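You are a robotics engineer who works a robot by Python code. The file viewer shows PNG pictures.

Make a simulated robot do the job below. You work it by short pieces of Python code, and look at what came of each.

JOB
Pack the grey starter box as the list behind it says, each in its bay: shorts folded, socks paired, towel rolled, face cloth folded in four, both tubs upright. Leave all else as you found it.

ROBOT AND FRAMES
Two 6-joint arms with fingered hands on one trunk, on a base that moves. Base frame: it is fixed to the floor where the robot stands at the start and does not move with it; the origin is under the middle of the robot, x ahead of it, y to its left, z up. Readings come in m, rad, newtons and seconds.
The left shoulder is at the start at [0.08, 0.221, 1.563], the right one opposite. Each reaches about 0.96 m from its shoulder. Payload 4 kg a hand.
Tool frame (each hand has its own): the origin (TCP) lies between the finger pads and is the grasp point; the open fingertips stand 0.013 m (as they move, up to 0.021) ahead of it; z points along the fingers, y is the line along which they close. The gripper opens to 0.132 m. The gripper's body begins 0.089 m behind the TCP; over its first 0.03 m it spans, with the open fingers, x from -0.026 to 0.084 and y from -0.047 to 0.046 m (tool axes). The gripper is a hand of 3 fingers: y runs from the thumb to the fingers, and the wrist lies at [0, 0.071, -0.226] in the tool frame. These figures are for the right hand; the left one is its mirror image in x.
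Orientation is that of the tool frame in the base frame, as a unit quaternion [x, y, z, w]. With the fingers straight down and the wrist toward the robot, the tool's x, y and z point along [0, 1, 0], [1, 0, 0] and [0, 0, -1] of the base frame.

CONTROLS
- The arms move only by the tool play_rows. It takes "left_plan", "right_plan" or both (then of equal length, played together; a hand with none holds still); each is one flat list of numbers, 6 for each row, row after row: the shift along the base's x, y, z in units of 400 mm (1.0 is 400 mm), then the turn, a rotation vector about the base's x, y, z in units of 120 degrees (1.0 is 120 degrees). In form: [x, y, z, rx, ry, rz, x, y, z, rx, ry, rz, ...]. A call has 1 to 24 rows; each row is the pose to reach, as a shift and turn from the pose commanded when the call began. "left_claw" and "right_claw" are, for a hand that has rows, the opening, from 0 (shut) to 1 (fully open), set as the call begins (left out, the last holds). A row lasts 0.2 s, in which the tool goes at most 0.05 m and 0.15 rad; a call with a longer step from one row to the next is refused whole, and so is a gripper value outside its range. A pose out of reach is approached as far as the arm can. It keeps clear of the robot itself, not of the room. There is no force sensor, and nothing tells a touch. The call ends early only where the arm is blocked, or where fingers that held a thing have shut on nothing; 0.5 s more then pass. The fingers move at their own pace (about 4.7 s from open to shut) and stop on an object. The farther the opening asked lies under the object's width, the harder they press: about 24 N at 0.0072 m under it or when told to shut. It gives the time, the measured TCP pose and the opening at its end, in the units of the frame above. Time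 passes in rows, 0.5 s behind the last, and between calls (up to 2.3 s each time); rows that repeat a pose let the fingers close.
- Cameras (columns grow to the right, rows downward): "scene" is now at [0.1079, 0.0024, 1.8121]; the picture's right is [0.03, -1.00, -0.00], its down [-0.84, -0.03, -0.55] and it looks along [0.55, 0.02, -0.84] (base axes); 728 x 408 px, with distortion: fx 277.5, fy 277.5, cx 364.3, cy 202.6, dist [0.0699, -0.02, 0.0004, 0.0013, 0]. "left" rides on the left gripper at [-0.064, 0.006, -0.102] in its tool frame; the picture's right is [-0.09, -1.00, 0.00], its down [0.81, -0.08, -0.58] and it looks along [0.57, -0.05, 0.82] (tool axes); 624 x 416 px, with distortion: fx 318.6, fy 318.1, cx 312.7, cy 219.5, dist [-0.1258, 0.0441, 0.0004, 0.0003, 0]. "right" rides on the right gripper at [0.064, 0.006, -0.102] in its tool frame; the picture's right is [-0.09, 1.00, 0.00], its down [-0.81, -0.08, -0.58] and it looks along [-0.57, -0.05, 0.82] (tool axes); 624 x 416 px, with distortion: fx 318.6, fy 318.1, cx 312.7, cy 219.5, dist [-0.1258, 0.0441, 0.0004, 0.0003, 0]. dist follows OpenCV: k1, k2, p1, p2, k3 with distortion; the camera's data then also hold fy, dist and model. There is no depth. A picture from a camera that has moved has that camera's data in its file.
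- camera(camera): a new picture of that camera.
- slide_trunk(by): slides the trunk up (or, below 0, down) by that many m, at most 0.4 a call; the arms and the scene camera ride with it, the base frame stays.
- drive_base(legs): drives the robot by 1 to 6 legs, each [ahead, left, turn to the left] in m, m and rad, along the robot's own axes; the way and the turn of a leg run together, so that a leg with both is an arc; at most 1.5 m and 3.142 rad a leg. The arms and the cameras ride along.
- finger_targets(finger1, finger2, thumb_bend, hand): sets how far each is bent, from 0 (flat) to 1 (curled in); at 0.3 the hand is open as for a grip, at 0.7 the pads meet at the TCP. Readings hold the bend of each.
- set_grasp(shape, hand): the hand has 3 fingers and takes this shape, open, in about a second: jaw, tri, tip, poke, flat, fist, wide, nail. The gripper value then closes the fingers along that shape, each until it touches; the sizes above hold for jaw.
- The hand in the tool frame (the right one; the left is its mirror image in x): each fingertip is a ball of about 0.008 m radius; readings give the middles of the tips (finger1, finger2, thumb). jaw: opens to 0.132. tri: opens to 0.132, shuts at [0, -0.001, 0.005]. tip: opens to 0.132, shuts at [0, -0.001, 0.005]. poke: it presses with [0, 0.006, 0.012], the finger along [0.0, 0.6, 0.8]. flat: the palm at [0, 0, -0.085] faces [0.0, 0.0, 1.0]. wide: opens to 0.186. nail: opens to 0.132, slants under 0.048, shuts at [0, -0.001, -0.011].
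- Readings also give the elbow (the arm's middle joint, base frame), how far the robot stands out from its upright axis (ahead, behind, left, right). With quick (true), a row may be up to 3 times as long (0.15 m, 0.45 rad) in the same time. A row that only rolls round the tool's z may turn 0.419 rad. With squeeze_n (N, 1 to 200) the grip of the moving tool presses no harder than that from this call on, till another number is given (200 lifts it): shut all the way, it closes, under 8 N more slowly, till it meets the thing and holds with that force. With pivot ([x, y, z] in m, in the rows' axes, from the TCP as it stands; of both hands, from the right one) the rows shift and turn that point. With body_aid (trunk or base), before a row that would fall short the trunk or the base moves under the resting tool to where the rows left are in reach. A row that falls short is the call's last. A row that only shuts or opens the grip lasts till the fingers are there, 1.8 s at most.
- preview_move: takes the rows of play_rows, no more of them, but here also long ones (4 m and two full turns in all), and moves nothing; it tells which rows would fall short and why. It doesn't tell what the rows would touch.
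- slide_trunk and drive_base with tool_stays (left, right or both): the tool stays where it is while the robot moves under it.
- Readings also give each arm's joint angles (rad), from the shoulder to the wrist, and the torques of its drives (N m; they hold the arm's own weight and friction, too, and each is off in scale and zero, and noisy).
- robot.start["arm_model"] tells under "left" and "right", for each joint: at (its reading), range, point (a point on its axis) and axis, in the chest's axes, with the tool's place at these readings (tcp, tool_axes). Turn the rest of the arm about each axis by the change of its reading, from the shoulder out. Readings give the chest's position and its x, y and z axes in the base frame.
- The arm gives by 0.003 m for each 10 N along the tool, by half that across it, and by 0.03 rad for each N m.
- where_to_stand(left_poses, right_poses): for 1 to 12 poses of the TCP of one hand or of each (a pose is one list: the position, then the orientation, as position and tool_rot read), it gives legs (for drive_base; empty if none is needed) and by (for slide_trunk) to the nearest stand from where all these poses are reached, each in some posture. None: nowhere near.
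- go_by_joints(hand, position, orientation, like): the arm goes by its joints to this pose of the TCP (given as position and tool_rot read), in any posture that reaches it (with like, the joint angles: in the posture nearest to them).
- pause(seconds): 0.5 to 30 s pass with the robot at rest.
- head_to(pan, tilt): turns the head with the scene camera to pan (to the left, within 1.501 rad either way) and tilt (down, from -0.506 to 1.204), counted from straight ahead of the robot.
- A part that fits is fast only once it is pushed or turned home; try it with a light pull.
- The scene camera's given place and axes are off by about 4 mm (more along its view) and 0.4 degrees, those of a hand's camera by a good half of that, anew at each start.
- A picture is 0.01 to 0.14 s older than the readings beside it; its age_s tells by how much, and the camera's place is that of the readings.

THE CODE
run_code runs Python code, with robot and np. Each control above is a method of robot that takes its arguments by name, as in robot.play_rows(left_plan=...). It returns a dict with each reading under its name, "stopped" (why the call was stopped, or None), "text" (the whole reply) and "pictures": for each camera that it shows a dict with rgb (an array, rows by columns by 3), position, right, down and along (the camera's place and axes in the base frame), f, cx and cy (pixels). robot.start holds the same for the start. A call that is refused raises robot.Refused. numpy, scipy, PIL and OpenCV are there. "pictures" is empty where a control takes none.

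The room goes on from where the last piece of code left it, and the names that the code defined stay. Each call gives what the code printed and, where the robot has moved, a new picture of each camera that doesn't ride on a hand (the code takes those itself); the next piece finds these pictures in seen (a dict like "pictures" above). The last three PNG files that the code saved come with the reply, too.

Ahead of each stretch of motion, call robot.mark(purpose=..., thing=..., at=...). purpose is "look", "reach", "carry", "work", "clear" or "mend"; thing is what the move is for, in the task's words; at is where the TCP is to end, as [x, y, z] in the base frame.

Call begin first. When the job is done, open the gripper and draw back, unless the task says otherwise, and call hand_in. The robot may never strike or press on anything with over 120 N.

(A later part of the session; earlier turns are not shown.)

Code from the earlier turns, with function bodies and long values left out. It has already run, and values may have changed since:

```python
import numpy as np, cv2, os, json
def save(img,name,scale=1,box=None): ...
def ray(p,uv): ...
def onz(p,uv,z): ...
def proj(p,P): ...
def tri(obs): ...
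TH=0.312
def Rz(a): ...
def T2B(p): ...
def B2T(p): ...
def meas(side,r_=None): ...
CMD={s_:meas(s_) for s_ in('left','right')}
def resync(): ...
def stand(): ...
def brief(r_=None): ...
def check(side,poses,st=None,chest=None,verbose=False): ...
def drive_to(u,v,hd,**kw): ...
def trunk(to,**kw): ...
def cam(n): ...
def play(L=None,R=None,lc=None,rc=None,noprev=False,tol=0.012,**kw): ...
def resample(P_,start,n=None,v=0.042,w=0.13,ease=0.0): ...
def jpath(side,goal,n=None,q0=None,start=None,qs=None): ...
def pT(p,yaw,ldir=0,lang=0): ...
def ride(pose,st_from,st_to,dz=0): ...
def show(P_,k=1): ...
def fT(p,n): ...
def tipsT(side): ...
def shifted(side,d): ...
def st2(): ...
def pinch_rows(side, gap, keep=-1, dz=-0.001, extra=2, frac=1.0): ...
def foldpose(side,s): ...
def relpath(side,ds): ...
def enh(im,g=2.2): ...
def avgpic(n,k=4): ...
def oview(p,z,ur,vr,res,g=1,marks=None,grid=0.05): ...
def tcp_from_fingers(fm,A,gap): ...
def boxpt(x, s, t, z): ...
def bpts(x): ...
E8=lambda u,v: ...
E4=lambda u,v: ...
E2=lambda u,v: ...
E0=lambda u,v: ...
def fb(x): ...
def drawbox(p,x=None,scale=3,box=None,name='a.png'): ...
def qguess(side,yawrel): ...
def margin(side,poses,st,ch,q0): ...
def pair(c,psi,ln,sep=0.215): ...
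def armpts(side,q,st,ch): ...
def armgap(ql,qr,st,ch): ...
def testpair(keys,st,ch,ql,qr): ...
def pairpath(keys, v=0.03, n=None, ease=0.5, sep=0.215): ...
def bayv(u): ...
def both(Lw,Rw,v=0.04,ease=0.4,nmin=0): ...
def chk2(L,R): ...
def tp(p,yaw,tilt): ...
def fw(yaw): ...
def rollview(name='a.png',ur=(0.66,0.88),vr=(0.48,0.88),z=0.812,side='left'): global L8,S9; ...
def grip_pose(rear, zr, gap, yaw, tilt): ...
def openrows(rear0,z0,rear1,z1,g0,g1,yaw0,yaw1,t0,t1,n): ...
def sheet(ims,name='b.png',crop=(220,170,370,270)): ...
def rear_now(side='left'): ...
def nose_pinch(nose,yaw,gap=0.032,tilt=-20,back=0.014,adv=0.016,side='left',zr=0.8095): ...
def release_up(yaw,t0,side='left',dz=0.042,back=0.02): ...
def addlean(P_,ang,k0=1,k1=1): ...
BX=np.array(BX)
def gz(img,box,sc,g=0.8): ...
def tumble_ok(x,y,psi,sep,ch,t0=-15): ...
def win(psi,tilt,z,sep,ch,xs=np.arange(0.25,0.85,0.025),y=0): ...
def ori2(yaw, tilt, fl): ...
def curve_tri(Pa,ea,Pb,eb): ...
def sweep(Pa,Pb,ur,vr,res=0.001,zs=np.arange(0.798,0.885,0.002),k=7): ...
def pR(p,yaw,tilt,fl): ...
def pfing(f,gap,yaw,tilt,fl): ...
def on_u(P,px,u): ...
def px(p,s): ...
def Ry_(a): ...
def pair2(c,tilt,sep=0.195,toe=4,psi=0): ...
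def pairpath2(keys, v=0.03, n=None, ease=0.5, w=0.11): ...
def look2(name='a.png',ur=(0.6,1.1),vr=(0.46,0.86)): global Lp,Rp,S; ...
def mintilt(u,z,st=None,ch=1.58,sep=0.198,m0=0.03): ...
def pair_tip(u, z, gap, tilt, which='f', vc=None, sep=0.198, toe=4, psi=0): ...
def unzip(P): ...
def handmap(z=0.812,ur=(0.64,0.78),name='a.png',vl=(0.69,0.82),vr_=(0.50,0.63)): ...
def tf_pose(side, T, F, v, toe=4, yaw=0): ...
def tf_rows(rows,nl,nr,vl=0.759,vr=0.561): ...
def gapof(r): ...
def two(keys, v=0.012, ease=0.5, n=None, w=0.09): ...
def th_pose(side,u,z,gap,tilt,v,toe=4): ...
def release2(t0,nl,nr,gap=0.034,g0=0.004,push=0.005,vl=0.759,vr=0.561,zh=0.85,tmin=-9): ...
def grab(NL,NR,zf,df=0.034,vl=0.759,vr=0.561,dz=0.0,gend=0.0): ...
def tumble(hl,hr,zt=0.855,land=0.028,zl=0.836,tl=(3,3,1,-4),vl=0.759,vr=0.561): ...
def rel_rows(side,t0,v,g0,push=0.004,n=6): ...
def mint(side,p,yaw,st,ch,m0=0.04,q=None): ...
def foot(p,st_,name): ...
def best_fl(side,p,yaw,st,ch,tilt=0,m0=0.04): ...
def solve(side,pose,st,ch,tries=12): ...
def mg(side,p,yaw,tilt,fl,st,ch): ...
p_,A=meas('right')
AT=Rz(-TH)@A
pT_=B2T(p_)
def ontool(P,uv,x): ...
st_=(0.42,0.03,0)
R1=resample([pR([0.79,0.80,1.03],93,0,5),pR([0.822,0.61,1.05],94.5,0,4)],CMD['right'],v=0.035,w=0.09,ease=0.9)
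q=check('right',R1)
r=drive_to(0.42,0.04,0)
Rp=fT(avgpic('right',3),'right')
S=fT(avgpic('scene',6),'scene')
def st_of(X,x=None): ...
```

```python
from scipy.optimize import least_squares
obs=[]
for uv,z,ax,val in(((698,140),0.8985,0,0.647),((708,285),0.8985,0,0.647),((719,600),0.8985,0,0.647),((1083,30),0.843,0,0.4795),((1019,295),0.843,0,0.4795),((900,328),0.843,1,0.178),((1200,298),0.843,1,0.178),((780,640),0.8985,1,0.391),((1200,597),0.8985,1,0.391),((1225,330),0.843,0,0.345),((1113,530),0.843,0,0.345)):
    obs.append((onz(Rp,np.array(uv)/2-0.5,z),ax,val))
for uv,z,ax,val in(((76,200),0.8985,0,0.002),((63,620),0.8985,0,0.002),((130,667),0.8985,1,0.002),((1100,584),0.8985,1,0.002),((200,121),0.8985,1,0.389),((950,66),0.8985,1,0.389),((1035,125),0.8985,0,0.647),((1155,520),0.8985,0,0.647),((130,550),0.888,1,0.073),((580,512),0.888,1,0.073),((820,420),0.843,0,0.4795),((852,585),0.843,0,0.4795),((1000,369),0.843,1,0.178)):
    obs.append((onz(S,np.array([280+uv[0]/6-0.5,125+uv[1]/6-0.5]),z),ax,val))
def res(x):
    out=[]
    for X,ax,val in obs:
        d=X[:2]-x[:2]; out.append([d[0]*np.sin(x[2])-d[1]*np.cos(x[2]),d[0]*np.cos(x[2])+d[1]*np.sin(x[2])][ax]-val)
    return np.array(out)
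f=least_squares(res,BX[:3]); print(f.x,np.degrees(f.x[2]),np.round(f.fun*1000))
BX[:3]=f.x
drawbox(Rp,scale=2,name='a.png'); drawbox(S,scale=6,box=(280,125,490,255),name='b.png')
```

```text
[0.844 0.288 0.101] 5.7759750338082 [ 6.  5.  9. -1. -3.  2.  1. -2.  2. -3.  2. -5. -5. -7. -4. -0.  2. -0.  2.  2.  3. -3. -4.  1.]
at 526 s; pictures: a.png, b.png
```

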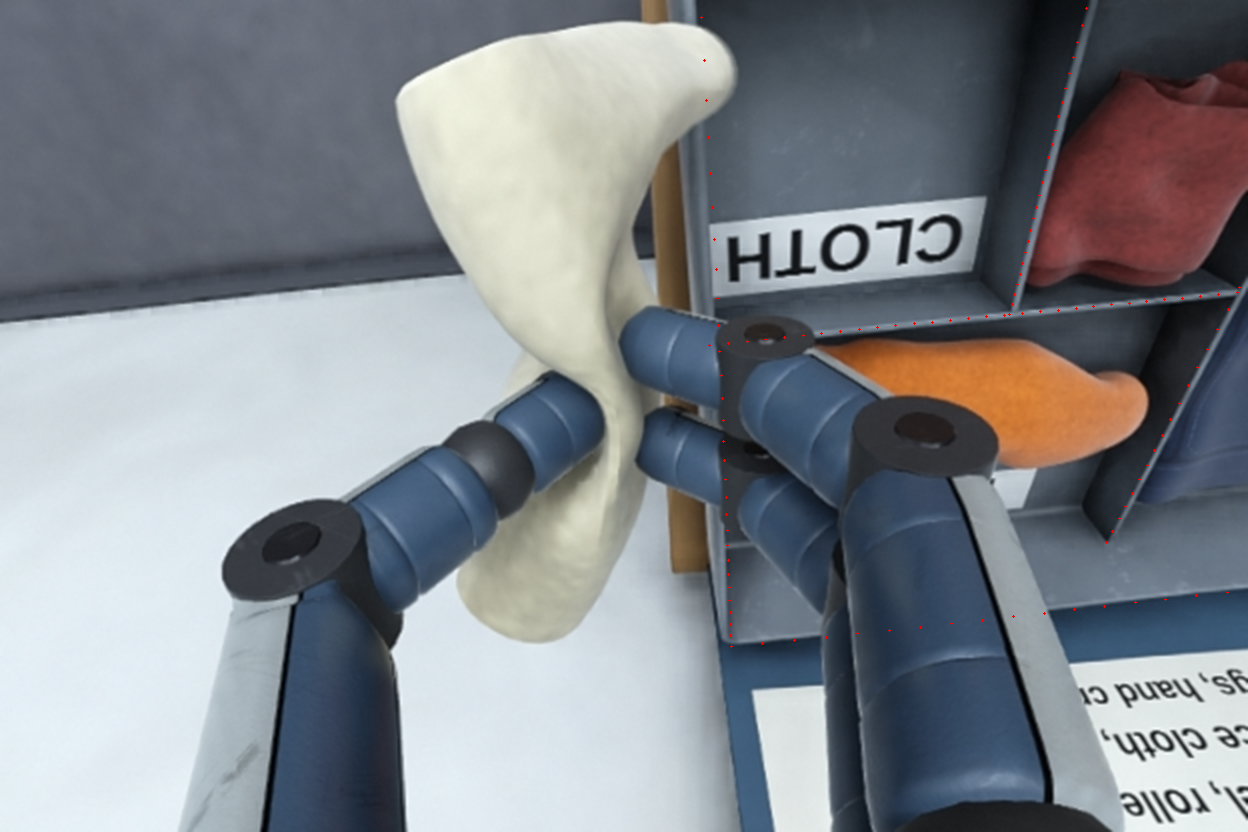

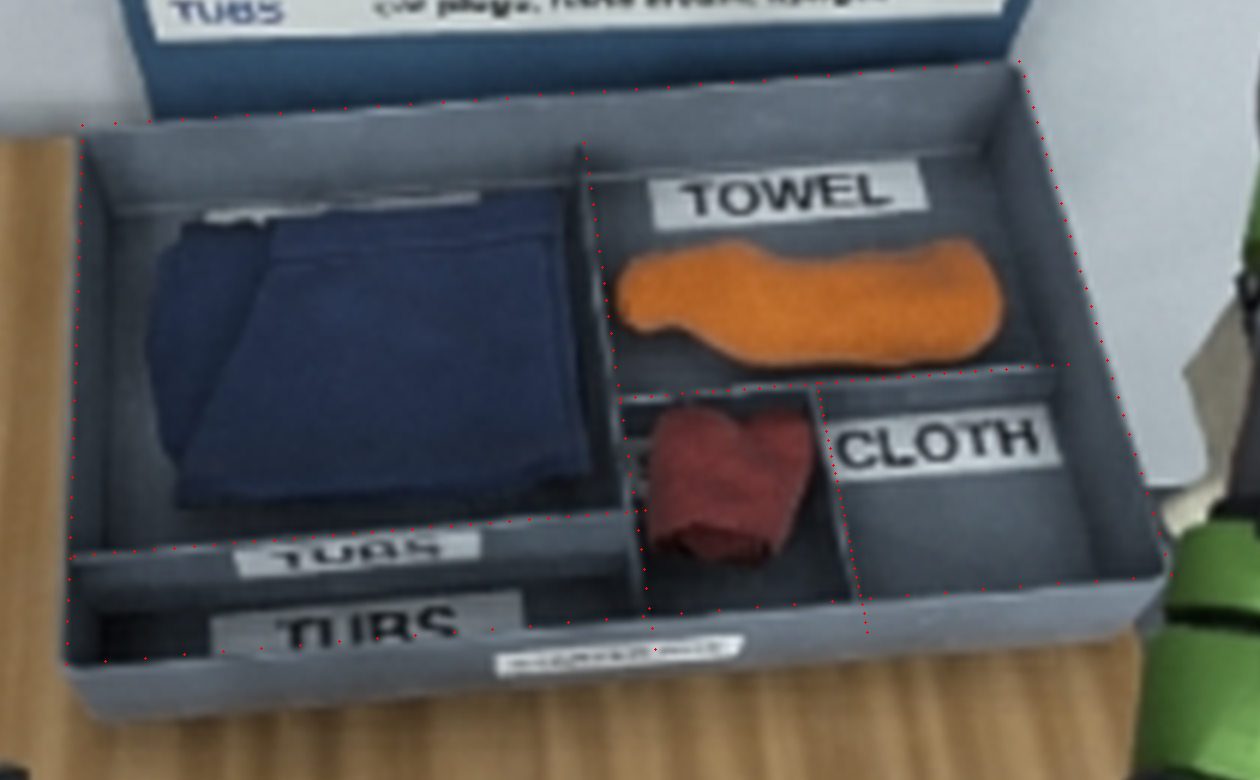

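```python
yb=90+np.degrees(BX[2])
def bp(s,t,z,tilt=0,fl=0,yaw=None): return pR(boxpt(BX,s,t,z),yb if yaw is None else yaw,tilt,fl)
print(st_of(B2T(CMD['right'][0])))
R1=resample([bp(0.70,0.088,1.0,0,3),bp(0.70,0.09,0.952,-3,1),bp(0.675,0.09,0.938,-6,0),bp(0.64,0.09,0.932,-7,0)],CMD['right'],v=0.018,w=0.09,ease=0.7)
q=check('right',R1); assert q[:,5].min()>-1.985; print(len(R1))
robot.mark(purpose="carry",thing="folded face cloth to the CLOTH bay",at=[float(x) for x in bp(0.52,0.09,0.84)[0]])
play(None,R1); brief()
Rp=fT(avgpic('right',3),'right'); S=fT(avgpic('scene',6),'scene')
drawbox(Rp,scale=2,name='a.png'); save(gz(S['rgb'],(400,140,540,260),7),'b.png')
```

```text
[0.68  0.065]
right worst 0.0 jump 0.07 min [ 0.13  0.28  0.    1.09 -0.83 -1.51 -1.96] max [ 0.3   0.37  0.    1.56 -0.63 -1.27 -1.63]
14
t 529.5 stopped None stand [0.412 0.037 0.229] chest 1.57
  left T [0.761 0.317 1.02 ] err [ 0.3 -0.6  0.1] rot 0.1 gap 0.05 q [ 0.27 -0.44  0.    2.22 -0.04 -1.92 -0.29]
  right T [ 0.998 -0.341  0.932] err [-0.1 -0.7 -0.1] rot 0.1 gap 0.0092 q [ 0.13  0.34  0.    1.1  -0.83 -1.32 -1.63]
at 530 s; pictures: scene, a.png, b.png
```

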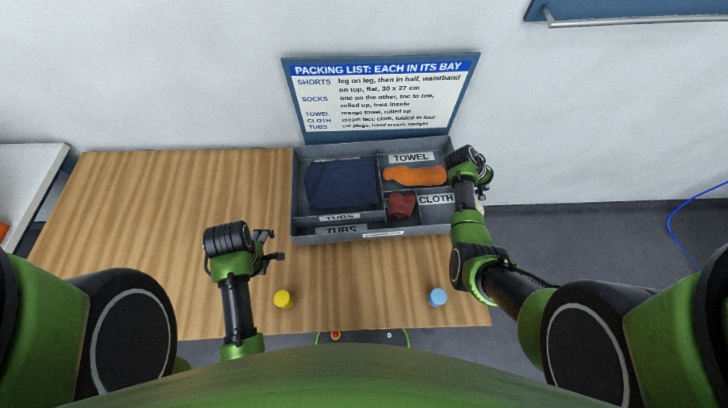

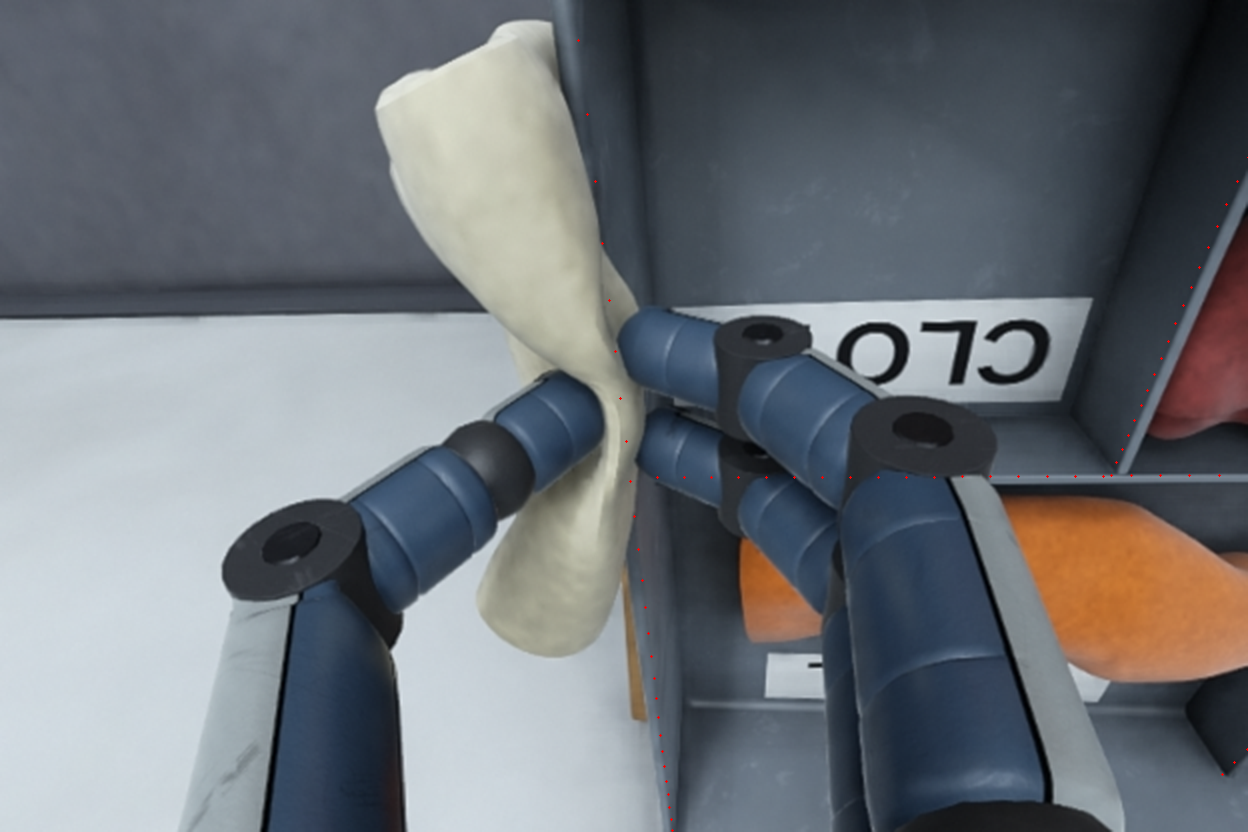

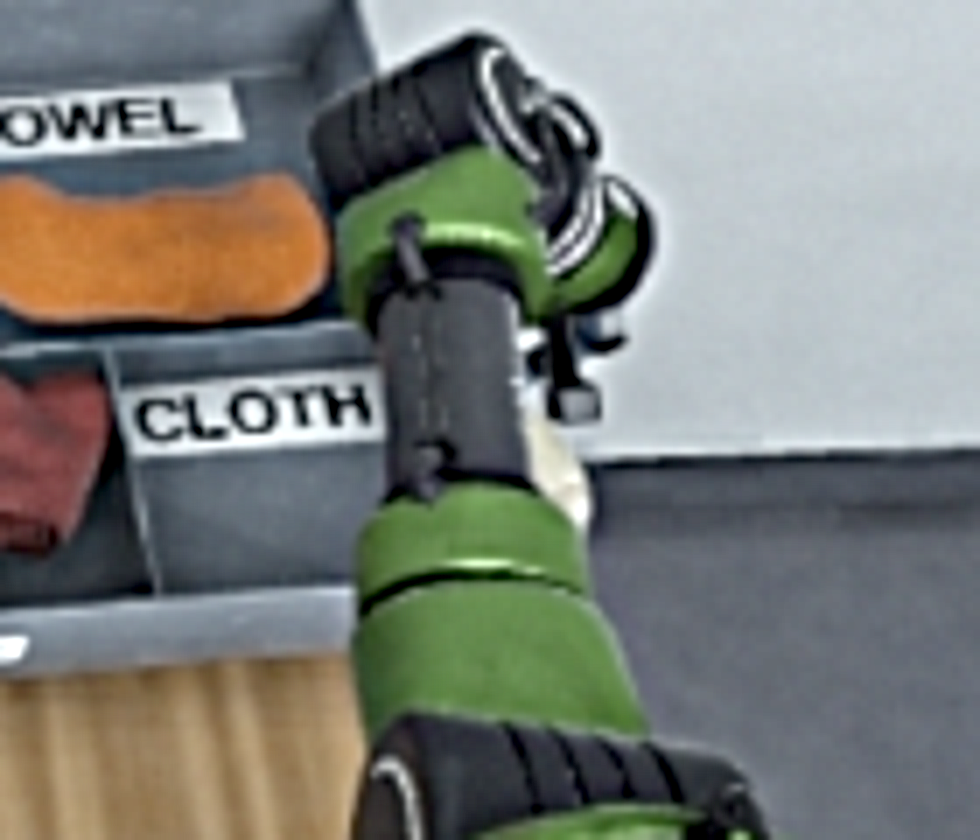

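```python
R1=resample([bp(0.615,0.091,0.925,-10,0),bp(0.59,0.092,0.908,-12,0)],CMD['right'],v=0.012,w=0.09,ease=0.5)
q=check('right',R1); print(len(R1))
play(None,R1); brief()
Rp=fT(avgpic('right',3),'right'); S=fT(avgpic('scene',6),'scene')
drawbox(Rp,scale=2,name='a.png'); save(gz(S['rgb'],(400,140,540,260),7),'b.png')
```

```text
right worst 0.0 jump 0.03 min [-0.01  0.33  0.    1.   -0.93 -1.37 -1.61] max [ 0.11  0.34  0.    1.1  -0.84 -1.33 -1.44]
7
t 531.7 stopped None stand [0.412 0.037 0.229] chest 1.57
  left T [0.761 0.318 1.02 ] err [ 0.3 -0.3  0. ] rot 0.1 gap 0.05 q [ 0.27 -0.44  0.    2.22 -0.04 -1.92 -0.29]
  right T [ 0.995 -0.291  0.908] err [-0.1 -0.5 -0.3] rot 0.2 gap 0.0092 q [-0.01  0.35  0.    0.98 -0.93 -1.36 -1.44]
at 533 s; pictures: scene, a.png, b.png
```

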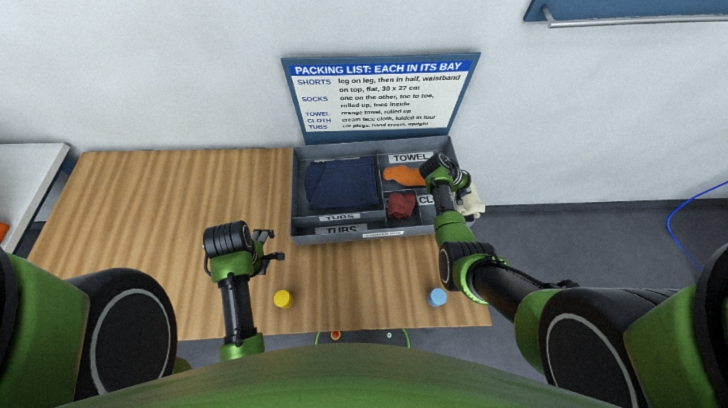

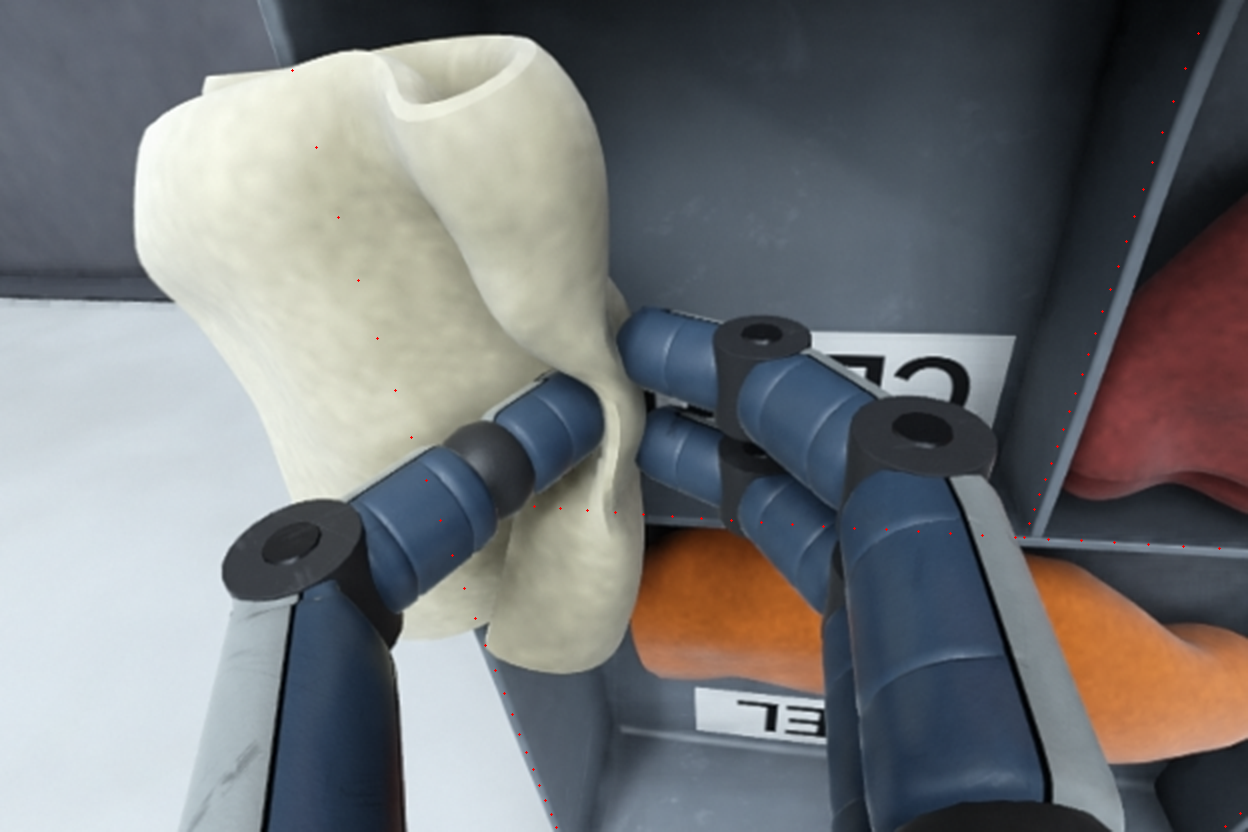

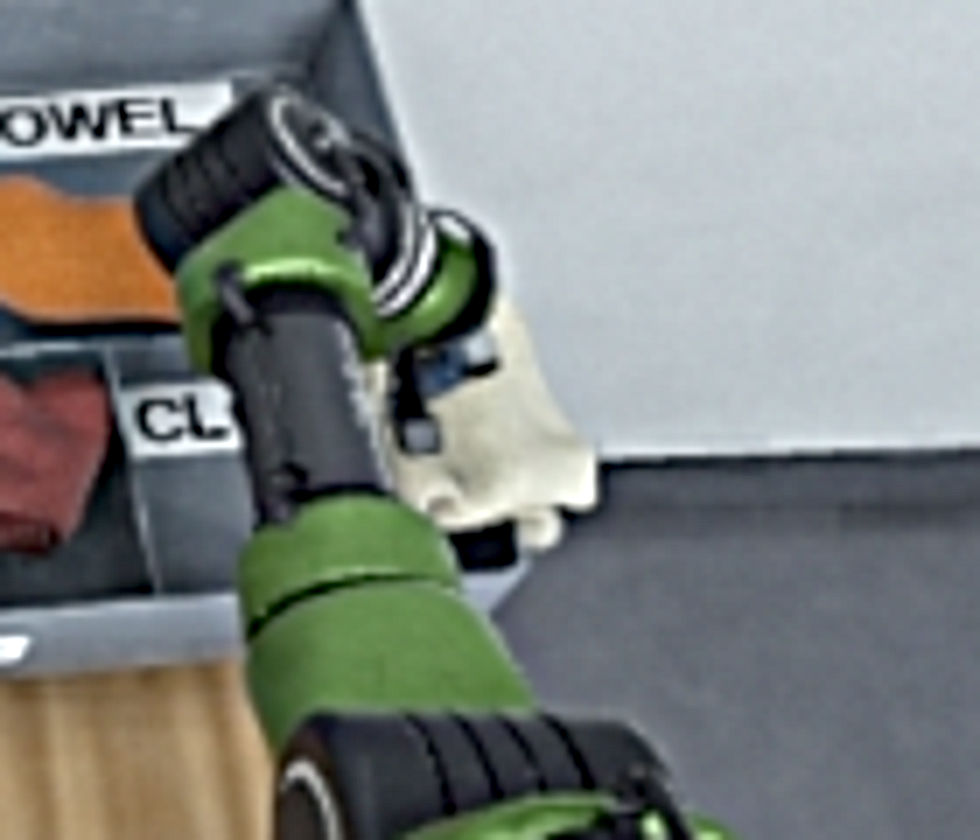

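```python
R1=resample([bp(0.566,0.092,0.879,-13,0),bp(0.542,0.092,0.856,-10,0),bp(0.52,0.092,0.845,-6,0)],CMD['right'],v=0.012,w=0.09,ease=0.5)
q=check('right',R1); print(len(R1))
play(None,R1); brief()
Rp=fT(avgpic('right',3),'right'); S=fT(avgpic('scene',6),'scene')
drawbox(Rp,scale=2,name='a.png'); save(gz(S['rgb'],(380,140,520,260),7),'b.png')
```

```text
right worst 0.0 jump 0.05 min [-0.11  0.34  0.    0.68 -0.96 -1.36 -1.42] max [-0.02  0.44  0.    0.98 -0.85 -1.27 -1.23]
11
t 535.2 stopped None stand [0.412 0.037 0.229] chest 1.57
  left T [0.761 0.318 1.02 ] err [ 0.2 -0.3  0. ] rot 0.1 gap 0.05 q [ 0.27 -0.44  0.    2.22 -0.04 -1.92 -0.29]
  right T [ 0.988 -0.221  0.845] err [-0.2 -0.3 -0.1] rot 0.1 gap 0.0092 q [-0.11  0.45  0.    0.66 -0.86 -1.27 -1.22]
at 535 s; pictures: scene, a.png, b.png
```

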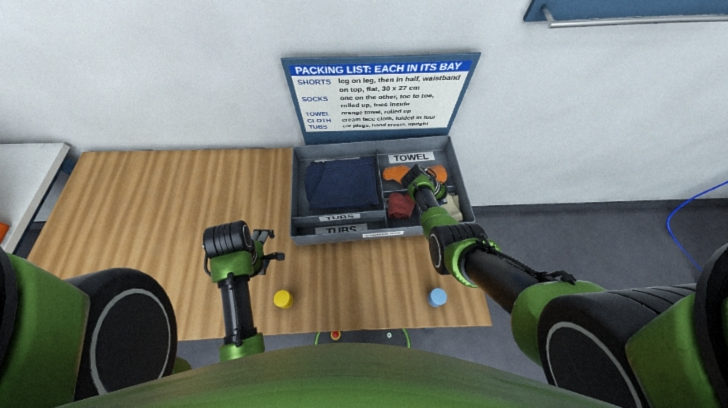

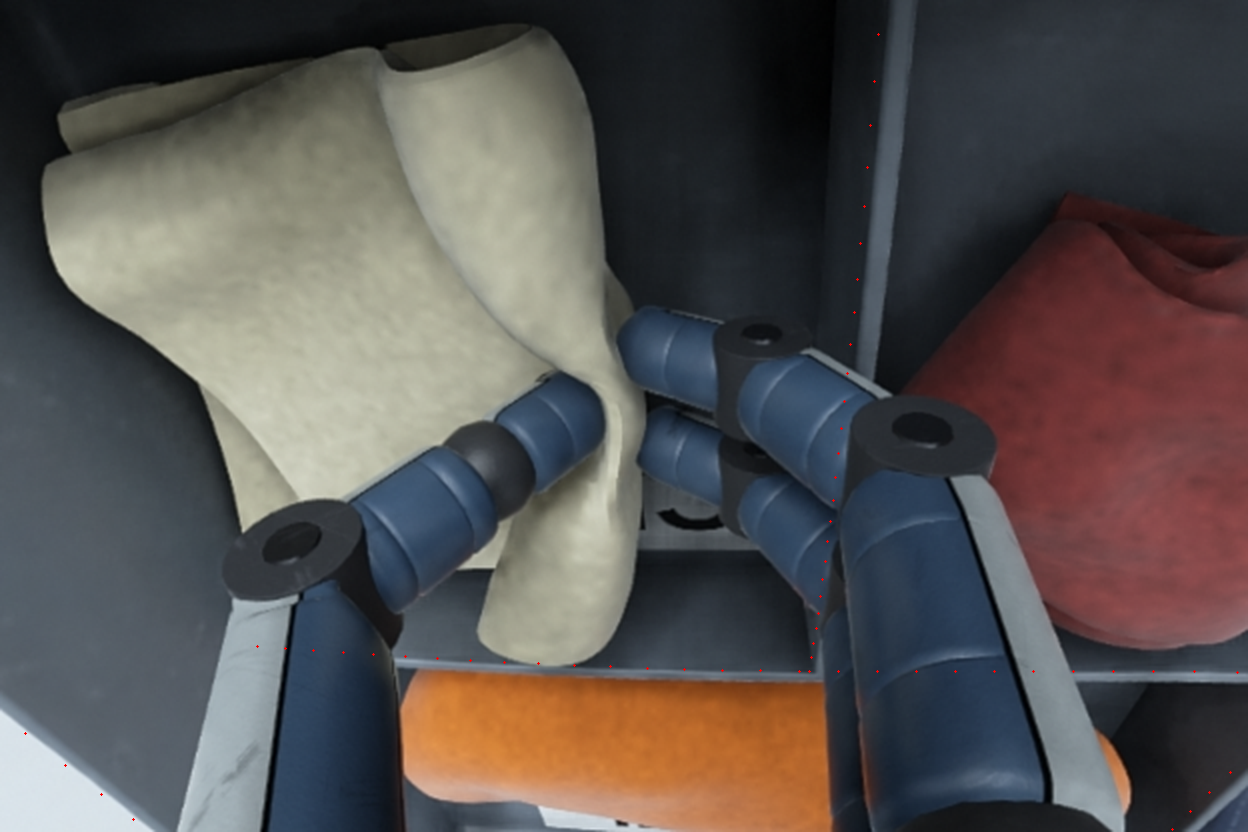

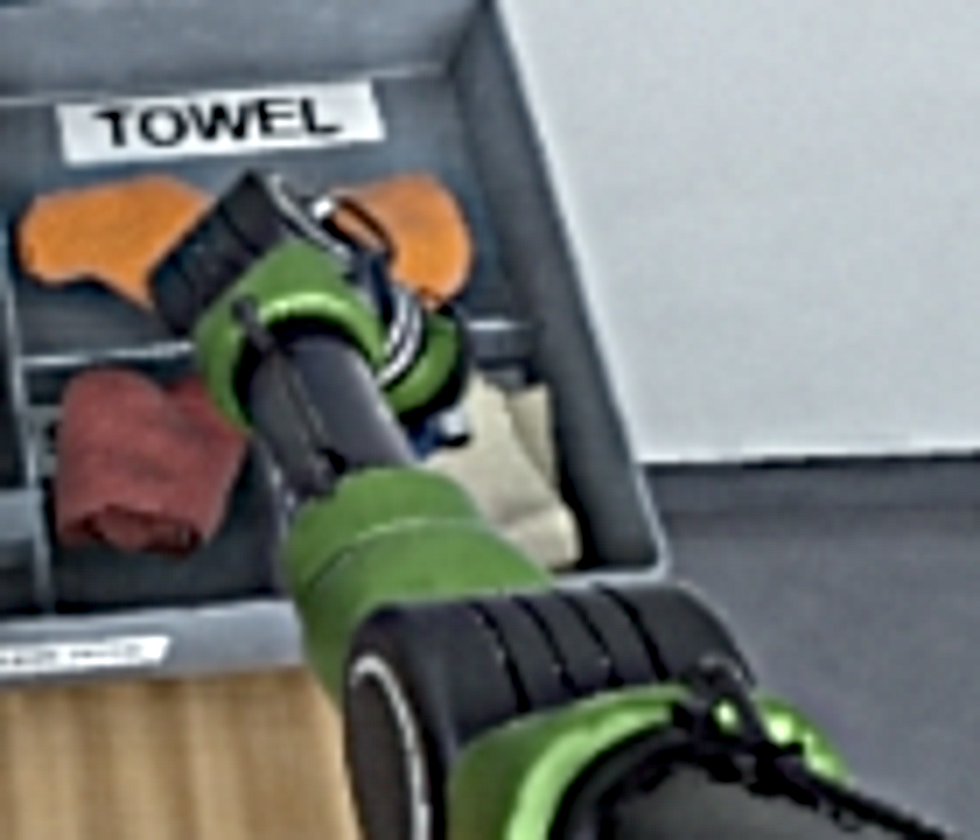

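```python
def bmap(P,z,sr=(0.45,0.68),tr=(-0.02,0.21),res=0.00025,g=1.2,grid=0.02):
    ss=np.arange(sr[0],sr[1],res); tt=np.arange(tr[1],tr[0],-res); Sg,Tg=np.meshgrid(ss,tt)
    X=np.stack([BX[0]+Tg*np.cos(BX[2])+Sg*np.sin(BX[2]),BX[1]+Tg*np.sin(BX[2])-Sg*np.cos(BX[2]),np.full_like(Sg,z)],-1).reshape(-1,3)
    uv=proj(P,X).astype(np.float32).reshape(Sg.shape+(2,))
    im=cv2.remap(np.ascontiguousarray(enh(P['rgb'],g)).astype(np.uint8),uv[...,0],uv[...,1],cv2.INTER_CUBIC); ov=im.copy()
    for s in np.arange(np.ceil(sr[0]/grid)*grid,sr[1],grid):
        x=int((s-sr[0])/res); cv2.line(ov,(x,0),(x,im.shape[0]),(255,255,0),1); cv2.putText(im,'%.2f'%s,(x+2,12),0,0.4,(0,255,0),1)
    for t in np.arange(np.ceil(tr[0]/grid)*grid,tr[1],grid):
        y=int((tr[1]-t)/res); cv2.line(ov,(0,y),(im.shape[1],y),(255,255,0),1); cv2.putText(im,'%.2f'%t,(2,y-2),0,0.4,(0,255,0),1)
    return (im*0.75+ov*0.25).astype(np.uint8)
save(bmap(Rp,0.815),'a.png'); save(bmap(S,0.815),'b.png')
```

```text
at 535 s; pictures: a.png, b.png
```

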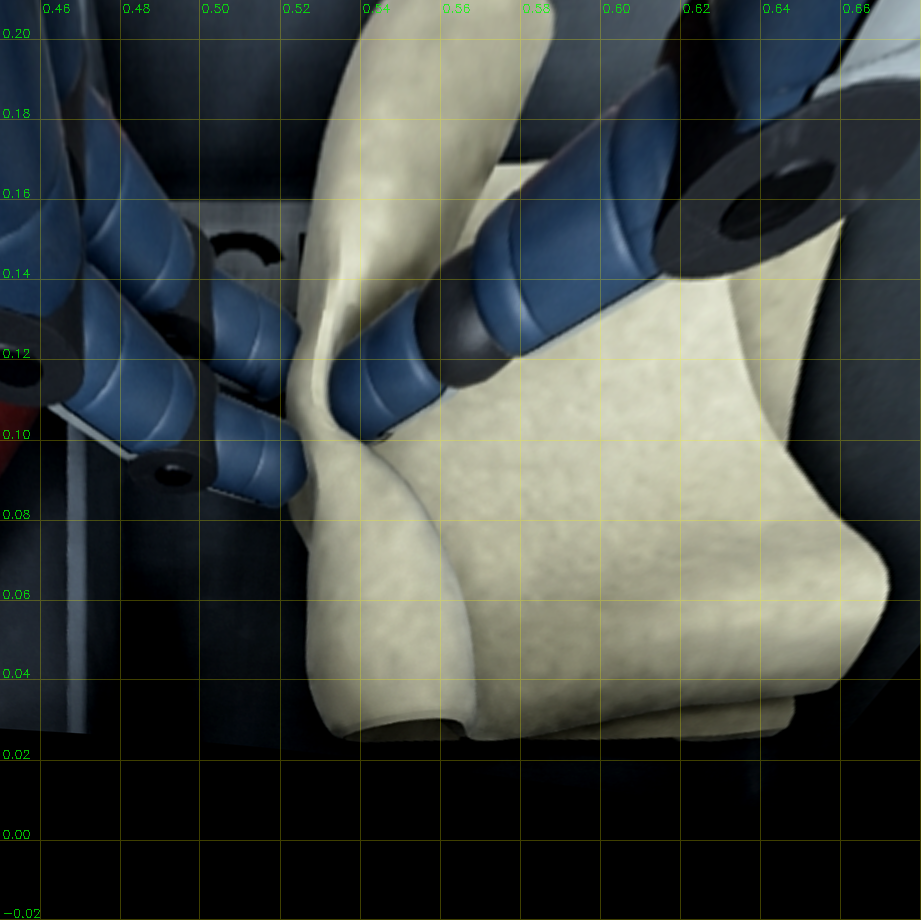

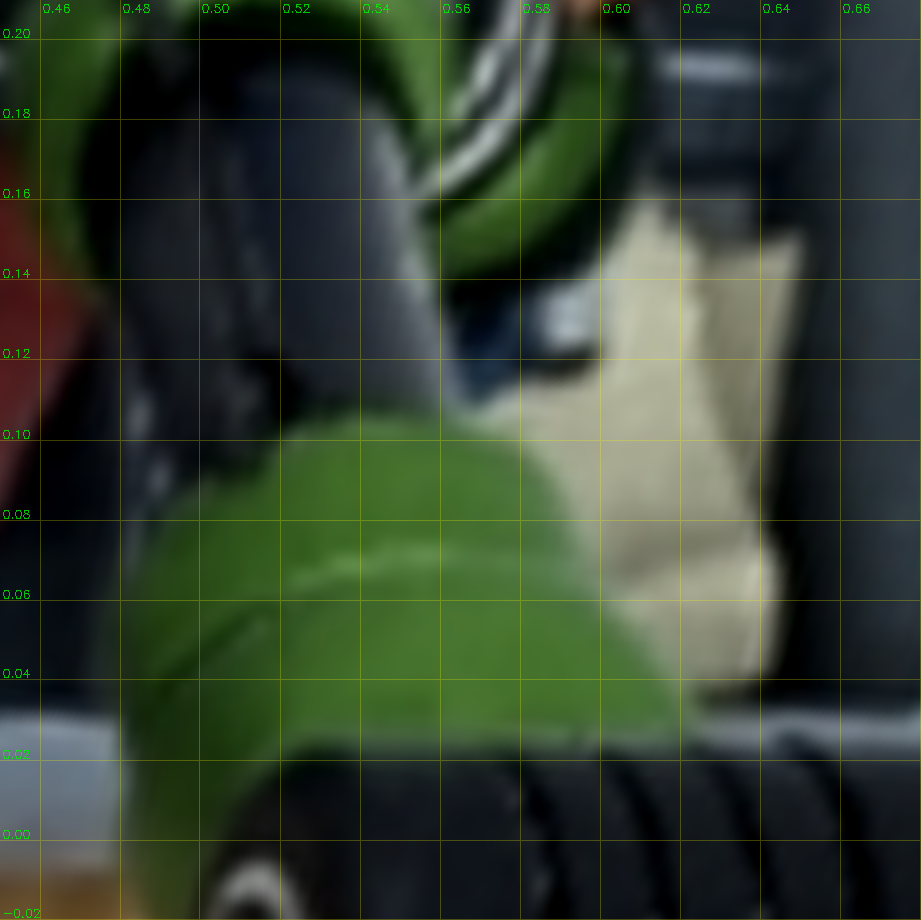

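```python
R1=resample([bp(0.505,0.091,0.8505,-15,0)],CMD['right'],v=0.006,w=0.05,ease=0.5)
q=check('right',R1); print(len(R1))
play(None,R1); brief()
Rp=fT(avgpic('right',3),'right'); S=fT(avgpic('scene',6),'scene')
drawbox(Rp,scale=2,name='a.png'); save(bmap(S,0.815),'b.png')
```

```text
right worst 0.0 jump 0.04 min [-0.21  0.44  0.    0.54 -0.98 -1.36 -1.2 ] max [-0.13  0.49  0.    0.67 -0.87 -1.29 -1.07]
5
t 536.7 stopped None stand [0.412 0.037 0.229] chest 1.5701
  left T [0.761 0.318 1.02 ] err [ 0.3 -0.3 -0.1] rot 0.1 gap 0.05 q [ 0.27 -0.44  0.    2.22 -0.04 -1.92 -0.29]
  right T [ 0.986 -0.206  0.851] err [ 0.8 -0.2  0.6] rot 0.3 gap 0.0092 q [-0.21  0.51  0.    0.51 -0.98 -1.35 -1.05]
at 537 s; pictures: scene, a.png, b.png
```

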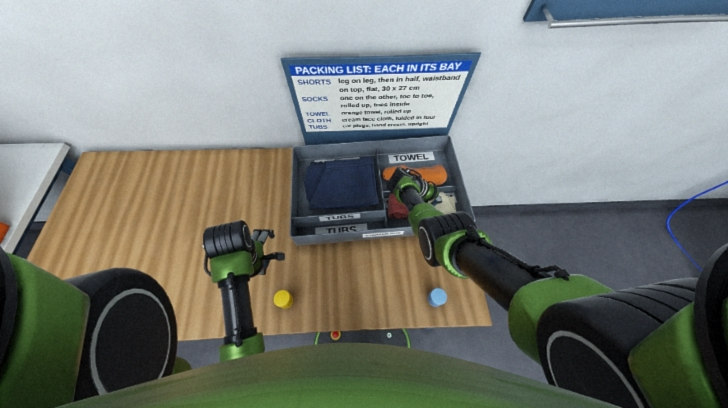

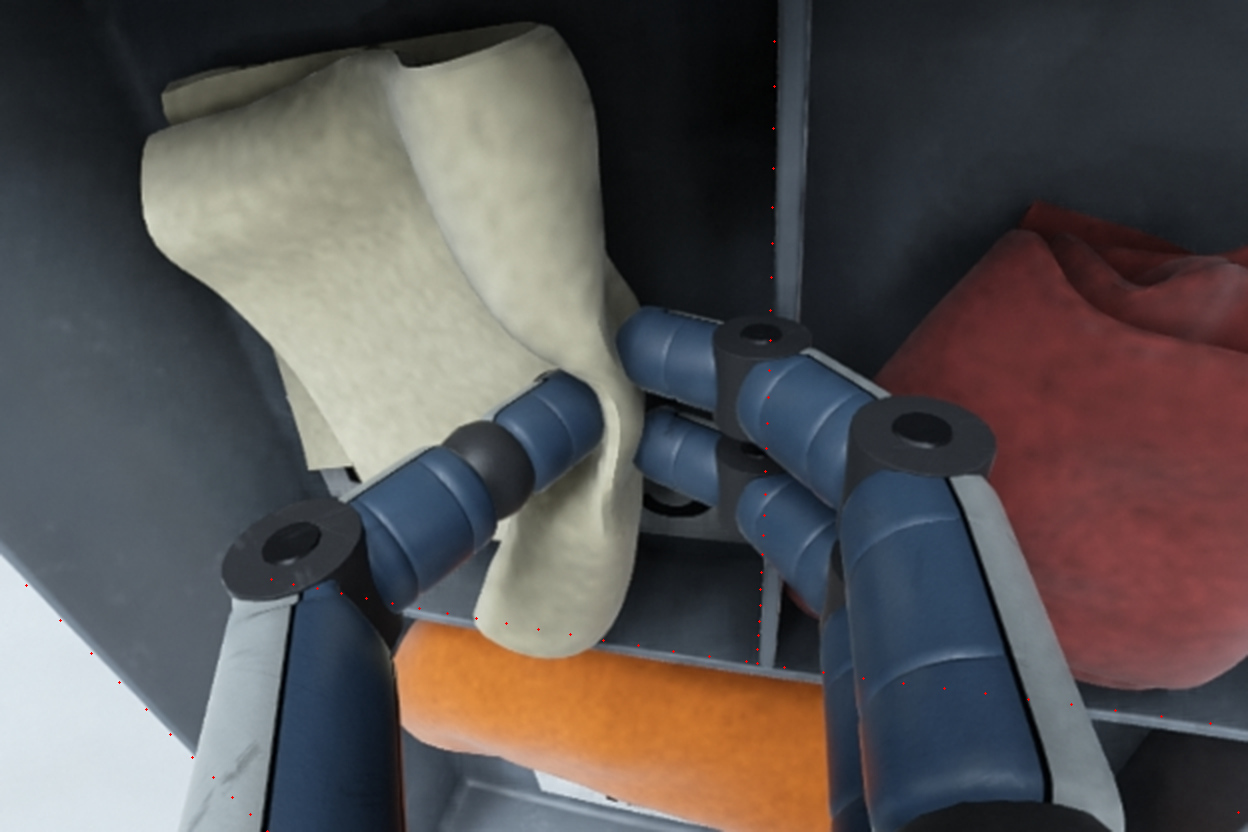

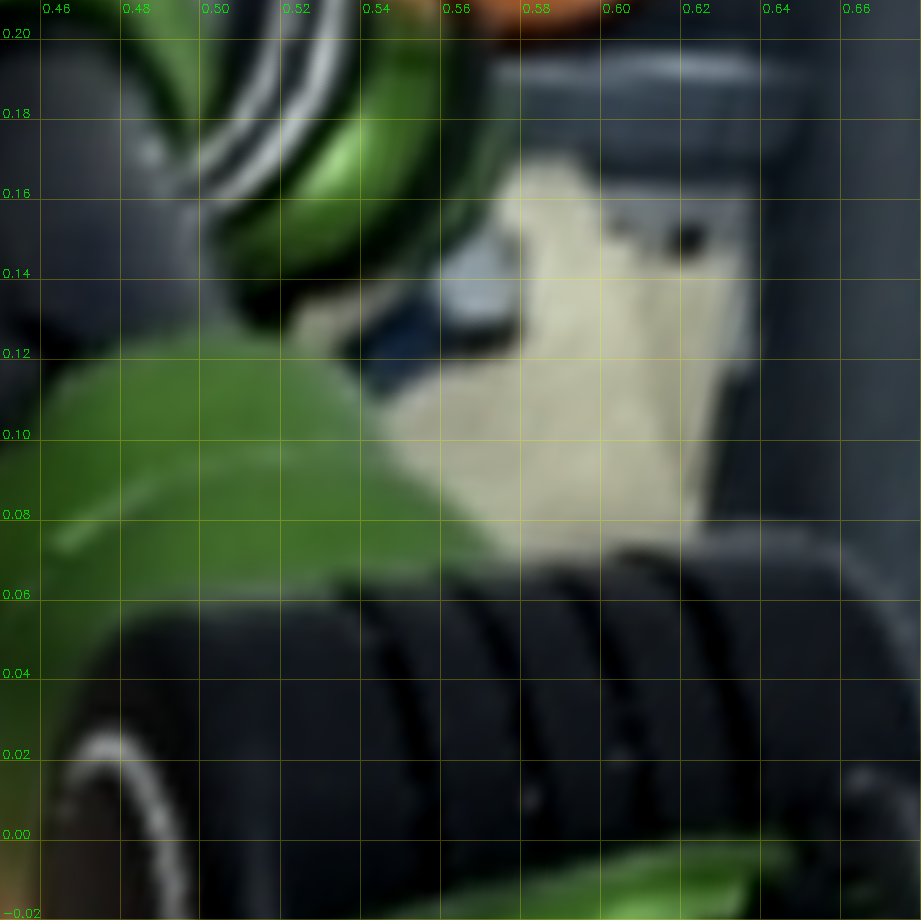

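```python
ra=[bp(0.505+ds,0.091,0.8505+dz,t,0) for ds,dz,t in((0.001,0.001,-14),(0.002,0.003,-12),(0.003,0.006,-10),(0.004,0.011,-8),(0.005,0.018,-6))]
rb=resample([bp(0.52,0.088,0.90,-2,0),bp(0.555,0.075,0.935,0,0)],ra[-1],v=0.018,w=0.09,ease=0.5)
R1=ra+rb; q=check('right',R1); print(len(R1))
robot.mark(purpose="clear",thing="folded face cloth",at=[float(x) for x in R1[-1][0]])
play(None,R1,None,0.04/0.132); brief()
Rp=fT(avgpic('right',3),'right'); S=fT(avgpic('scene',6),'scene')
drawbox(Rp,scale=2,name='a.png'); save(bmap(Rp,0.82),'b.png')
```

```text
right worst 0.0 jump 0.08 min [-0.2   0.25  0.    0.58 -0.97 -1.46 -1.62] max [ 0.01  0.48  0.    1.27 -0.7  -1.35 -1.09]
12
t 539.6 stopped None stand [0.412 0.037 0.229] chest 1.57
  left T [0.761 0.317 1.02 ] err [ 0.2 -0.5  0.1] rot 0.1 gap 0.05 q [ 0.27 -0.44  0.    2.22 -0.04 -1.92 -0.29]
  right T [ 0.975 -0.258  0.935] err [ 0.  -0.8 -0.2] rot 0.2 gap 0.0409 q [ 0.01  0.26  0.    1.26 -0.7  -1.46 -1.62]
at 540 s; pictures: scene, a.png, b.png
```

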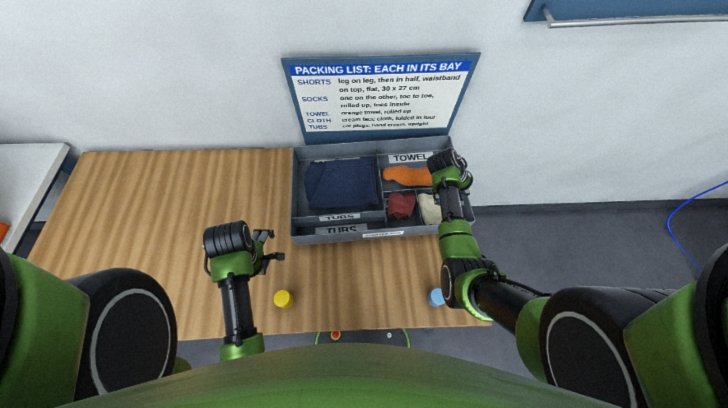

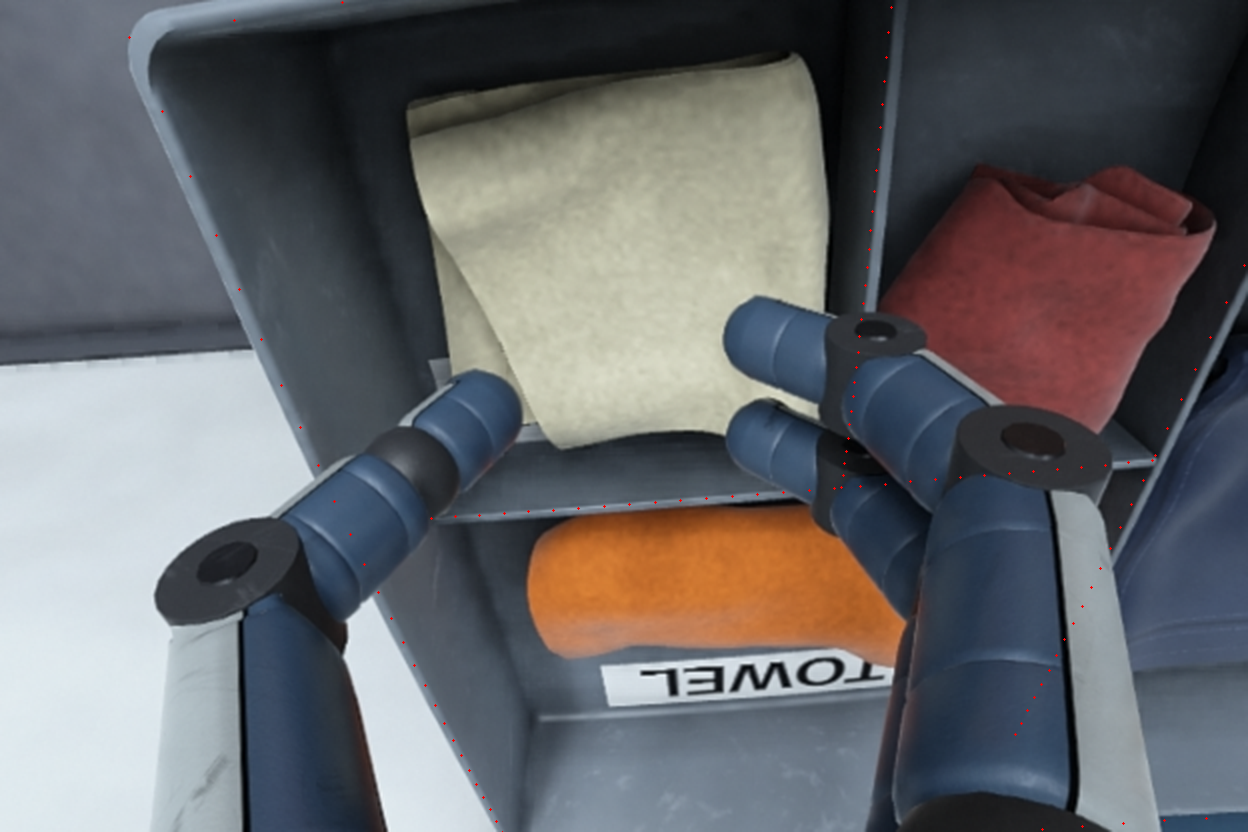

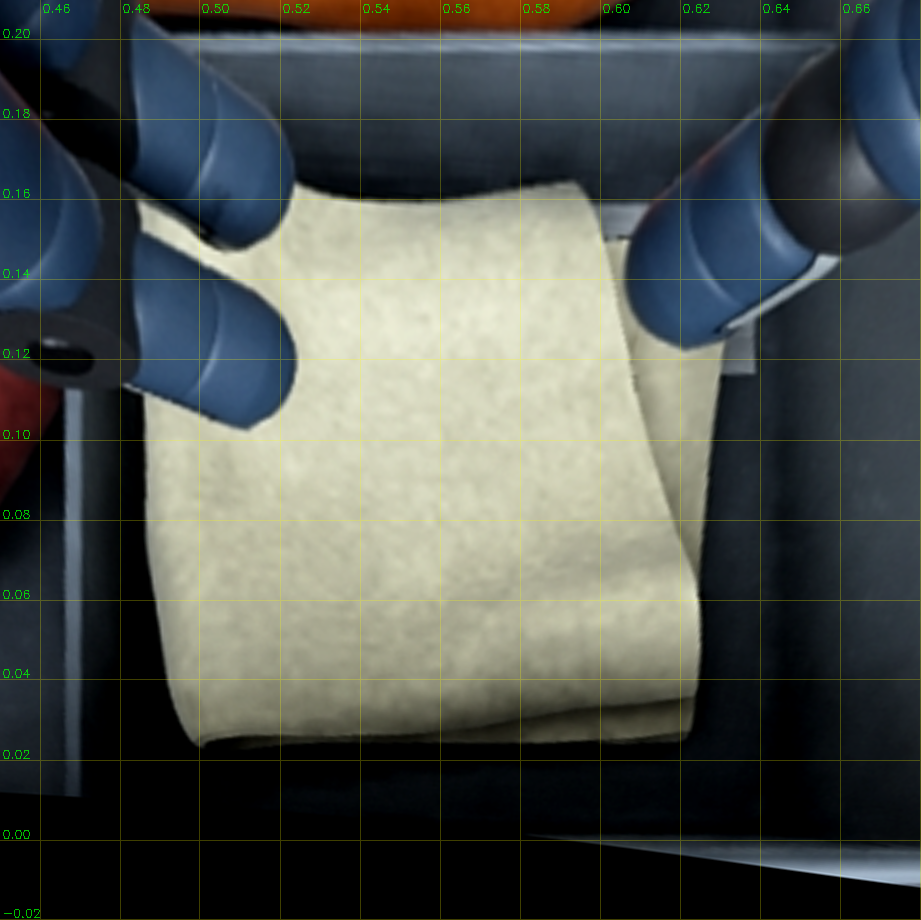

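```python
RpA=Rp
def fp(s,t,z,gap=0.004,tilt=-25): return pfing(boxpt(BX,s,t,z),gap,yb,tilt,0)
R1=resample([fp(0.568,0.132,0.85)],CMD['right'],n=8,v=0.018,w=0.09,ease=0.7)
q=check('right',R1+[fp(0.568,0.132,0.825),fp(0.6,0.127,0.825)]); print(len(R1))
robot.mark(purpose="mend",thing="face cloth: square the upper half on the lower",at=[float(x) for x in fp(0.597,0.127,0.827)[0]])
play(None,R1,None,0.012/0.132); brief(); print([np.r_[st_of(x),x[2]].round(3) for x in tipsT('right')])
Rp=fT(avgpic('right',3),'right'); RpB=Rp
drawbox(Rp,scale=2,name='a.png'); save(bmap(Rp,0.82),'b.png')
```

```text
right 5 [ 1.023 -0.268  0.873] [-0.11  0.69  0.    0.21 -1.15 -1.26 -0.96] 0.0023
   right 6 [ 1.03  -0.27   0.864] [-0.12  0.67  0.    0.21 -1.19 -1.25 -0.92] 0.0136
   right 7 [ 1.033 -0.271  0.859] [-0.12  0.66  0.    0.21 -1.21 -1.25 -0.9 ] 0.0202
   right 8 [ 1.033 -0.271  0.834] [-0.11  0.64  0.    0.21 -1.23 -1.19 -0.86] 0.0334
   right 9 [ 1.032 -0.303  0.834] [-0.05  0.63  0.    0.21 -1.27 -1.15 -0.88] 0.0312
right worst 0.0334 jump 0.44 min [-0.12  0.26  0.    0.21 -1.27 -1.45 -1.59] max [-0.    0.69  0.    1.23 -0.73 -1.15 -0.86]
8
right hand would fall short: row 6, 7, 8 (row 6: the arm is stretched; short by 0.004 m and 0.017 rad; the last pose is in reach with the trunk moved by -0.15 m; with body_aid the robot looks for a place from which the rows are in reach)
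right fingertips at the last pose, as now bent (base frame): [[1.047, 0.076, 0.843], [1.068, 0.086, 0.843], [1.078, 0.034, 0.868]]
Traceback (most recent call last):
  File "code241", line 6, in <module>
    play(None,R1,None,0.012/0.132); brief(); print([np.r_[st_of(x),x[2]].round(3) for x in tipsT('right')])
    ~~~~^^^^^^^^^^^^^^^^^^^^^^^^^^
  File "code16", line 25, in play
    if not noprev: assert prev(L,R),'preview short'
                          ~~~~^^^^^
AssertionError: preview short
at 540 s; pictures: scene
```

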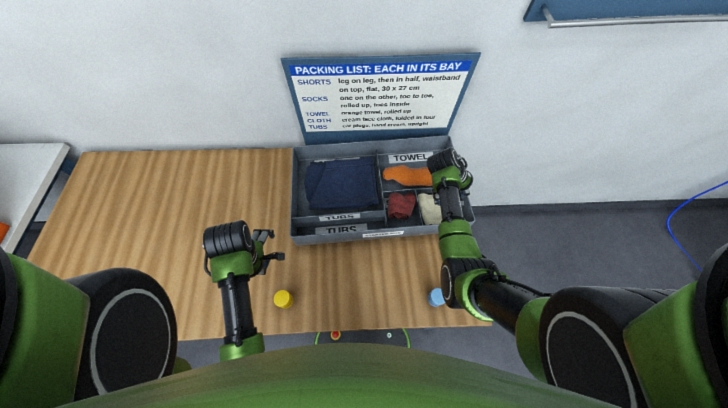

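```python
st=stand()
for ch in (1.52,1.51,1.5):
  for t in (-25,-20,-15):
    print(ch,t,[float(round(solve('right',fp(s,tt,z,tilt=t),st,ch,3)[0],2)) for s,tt,z in((0.568,0.132,0.85),(0.568,0.132,0.824),(0.6,0.127,0.824))])
```

```text
1.52 -25 [0.07, -0.08, -0.06]
1.52 -20 [0.13, -0.02, -0.01]
1.52 -15 [0.16, 0.06, 0.08]
1.51 -25 [0.12, -0.03, -0.04]
1.51 -20 [0.16, 0.05, 0.08]
1.51 -15 [0.19, 0.11, 0.12]
1.5 -25 [0.15, 0.03, 0.07]
1.5 -20 [0.19, 0.11, 0.12]
1.5 -15 [0.22, 0.15, 0.16]
at 540 s; pictures: none, as the robot has not moved
```

```python
trunk(1.503); cam('right'); resync()
R1=resample([fp(0.566,0.132,0.848,tilt=-18)],CMD['right'],n=7,v=0.018,w=0.09,ease=0.7)
q=check('right',R1+[fp(0.568,0.132,0.824,tilt=-18),fp(0.6,0.127,0.824,tilt=-18)]); print(len(R1))
play(None,R1,None,0.014/0.132); brief(); print([np.r_[st_of(x),x[2]].round(3) for x in tipsT('right')])
Rp=fT(avgpic('right',3),'right'); RpB=Rp
drawbox(Rp,scale=2,name='a.png'); save(bmap(Rp,0.82),'b.png')
```

```text
right worst 0.0 jump 0.19 min [-0.09  0.26  0.    0.58 -1.07 -1.46 -1.6 ] max [ 0.    0.55  0.    1.24 -0.72 -1.3  -1.2 ]
7
t 542.9 stopped None stand [0.412 0.037 0.229] chest 1.5032
  left T [0.761 0.317 0.954] err [ 0.2  0.3 -0.4] rot 0.1 gap 0.05 q [ 0.27 -0.44  0.    2.22 -0.04 -1.92 -0.29]
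  right T [ 1.034 -0.27   0.857] err [ 0.5 -0.3  0.1] rot 0.1 gap 0.0137 q [-0.09  0.5   0.    0.75 -1.04 -1.4  -1.3 ]
[array([0.562, 0.121, 0.847]), array([0.561, 0.143, 0.848]), array([0.59 , 0.133, 0.858])]
at 543 s; pictures: scene, a.png, b.png
```

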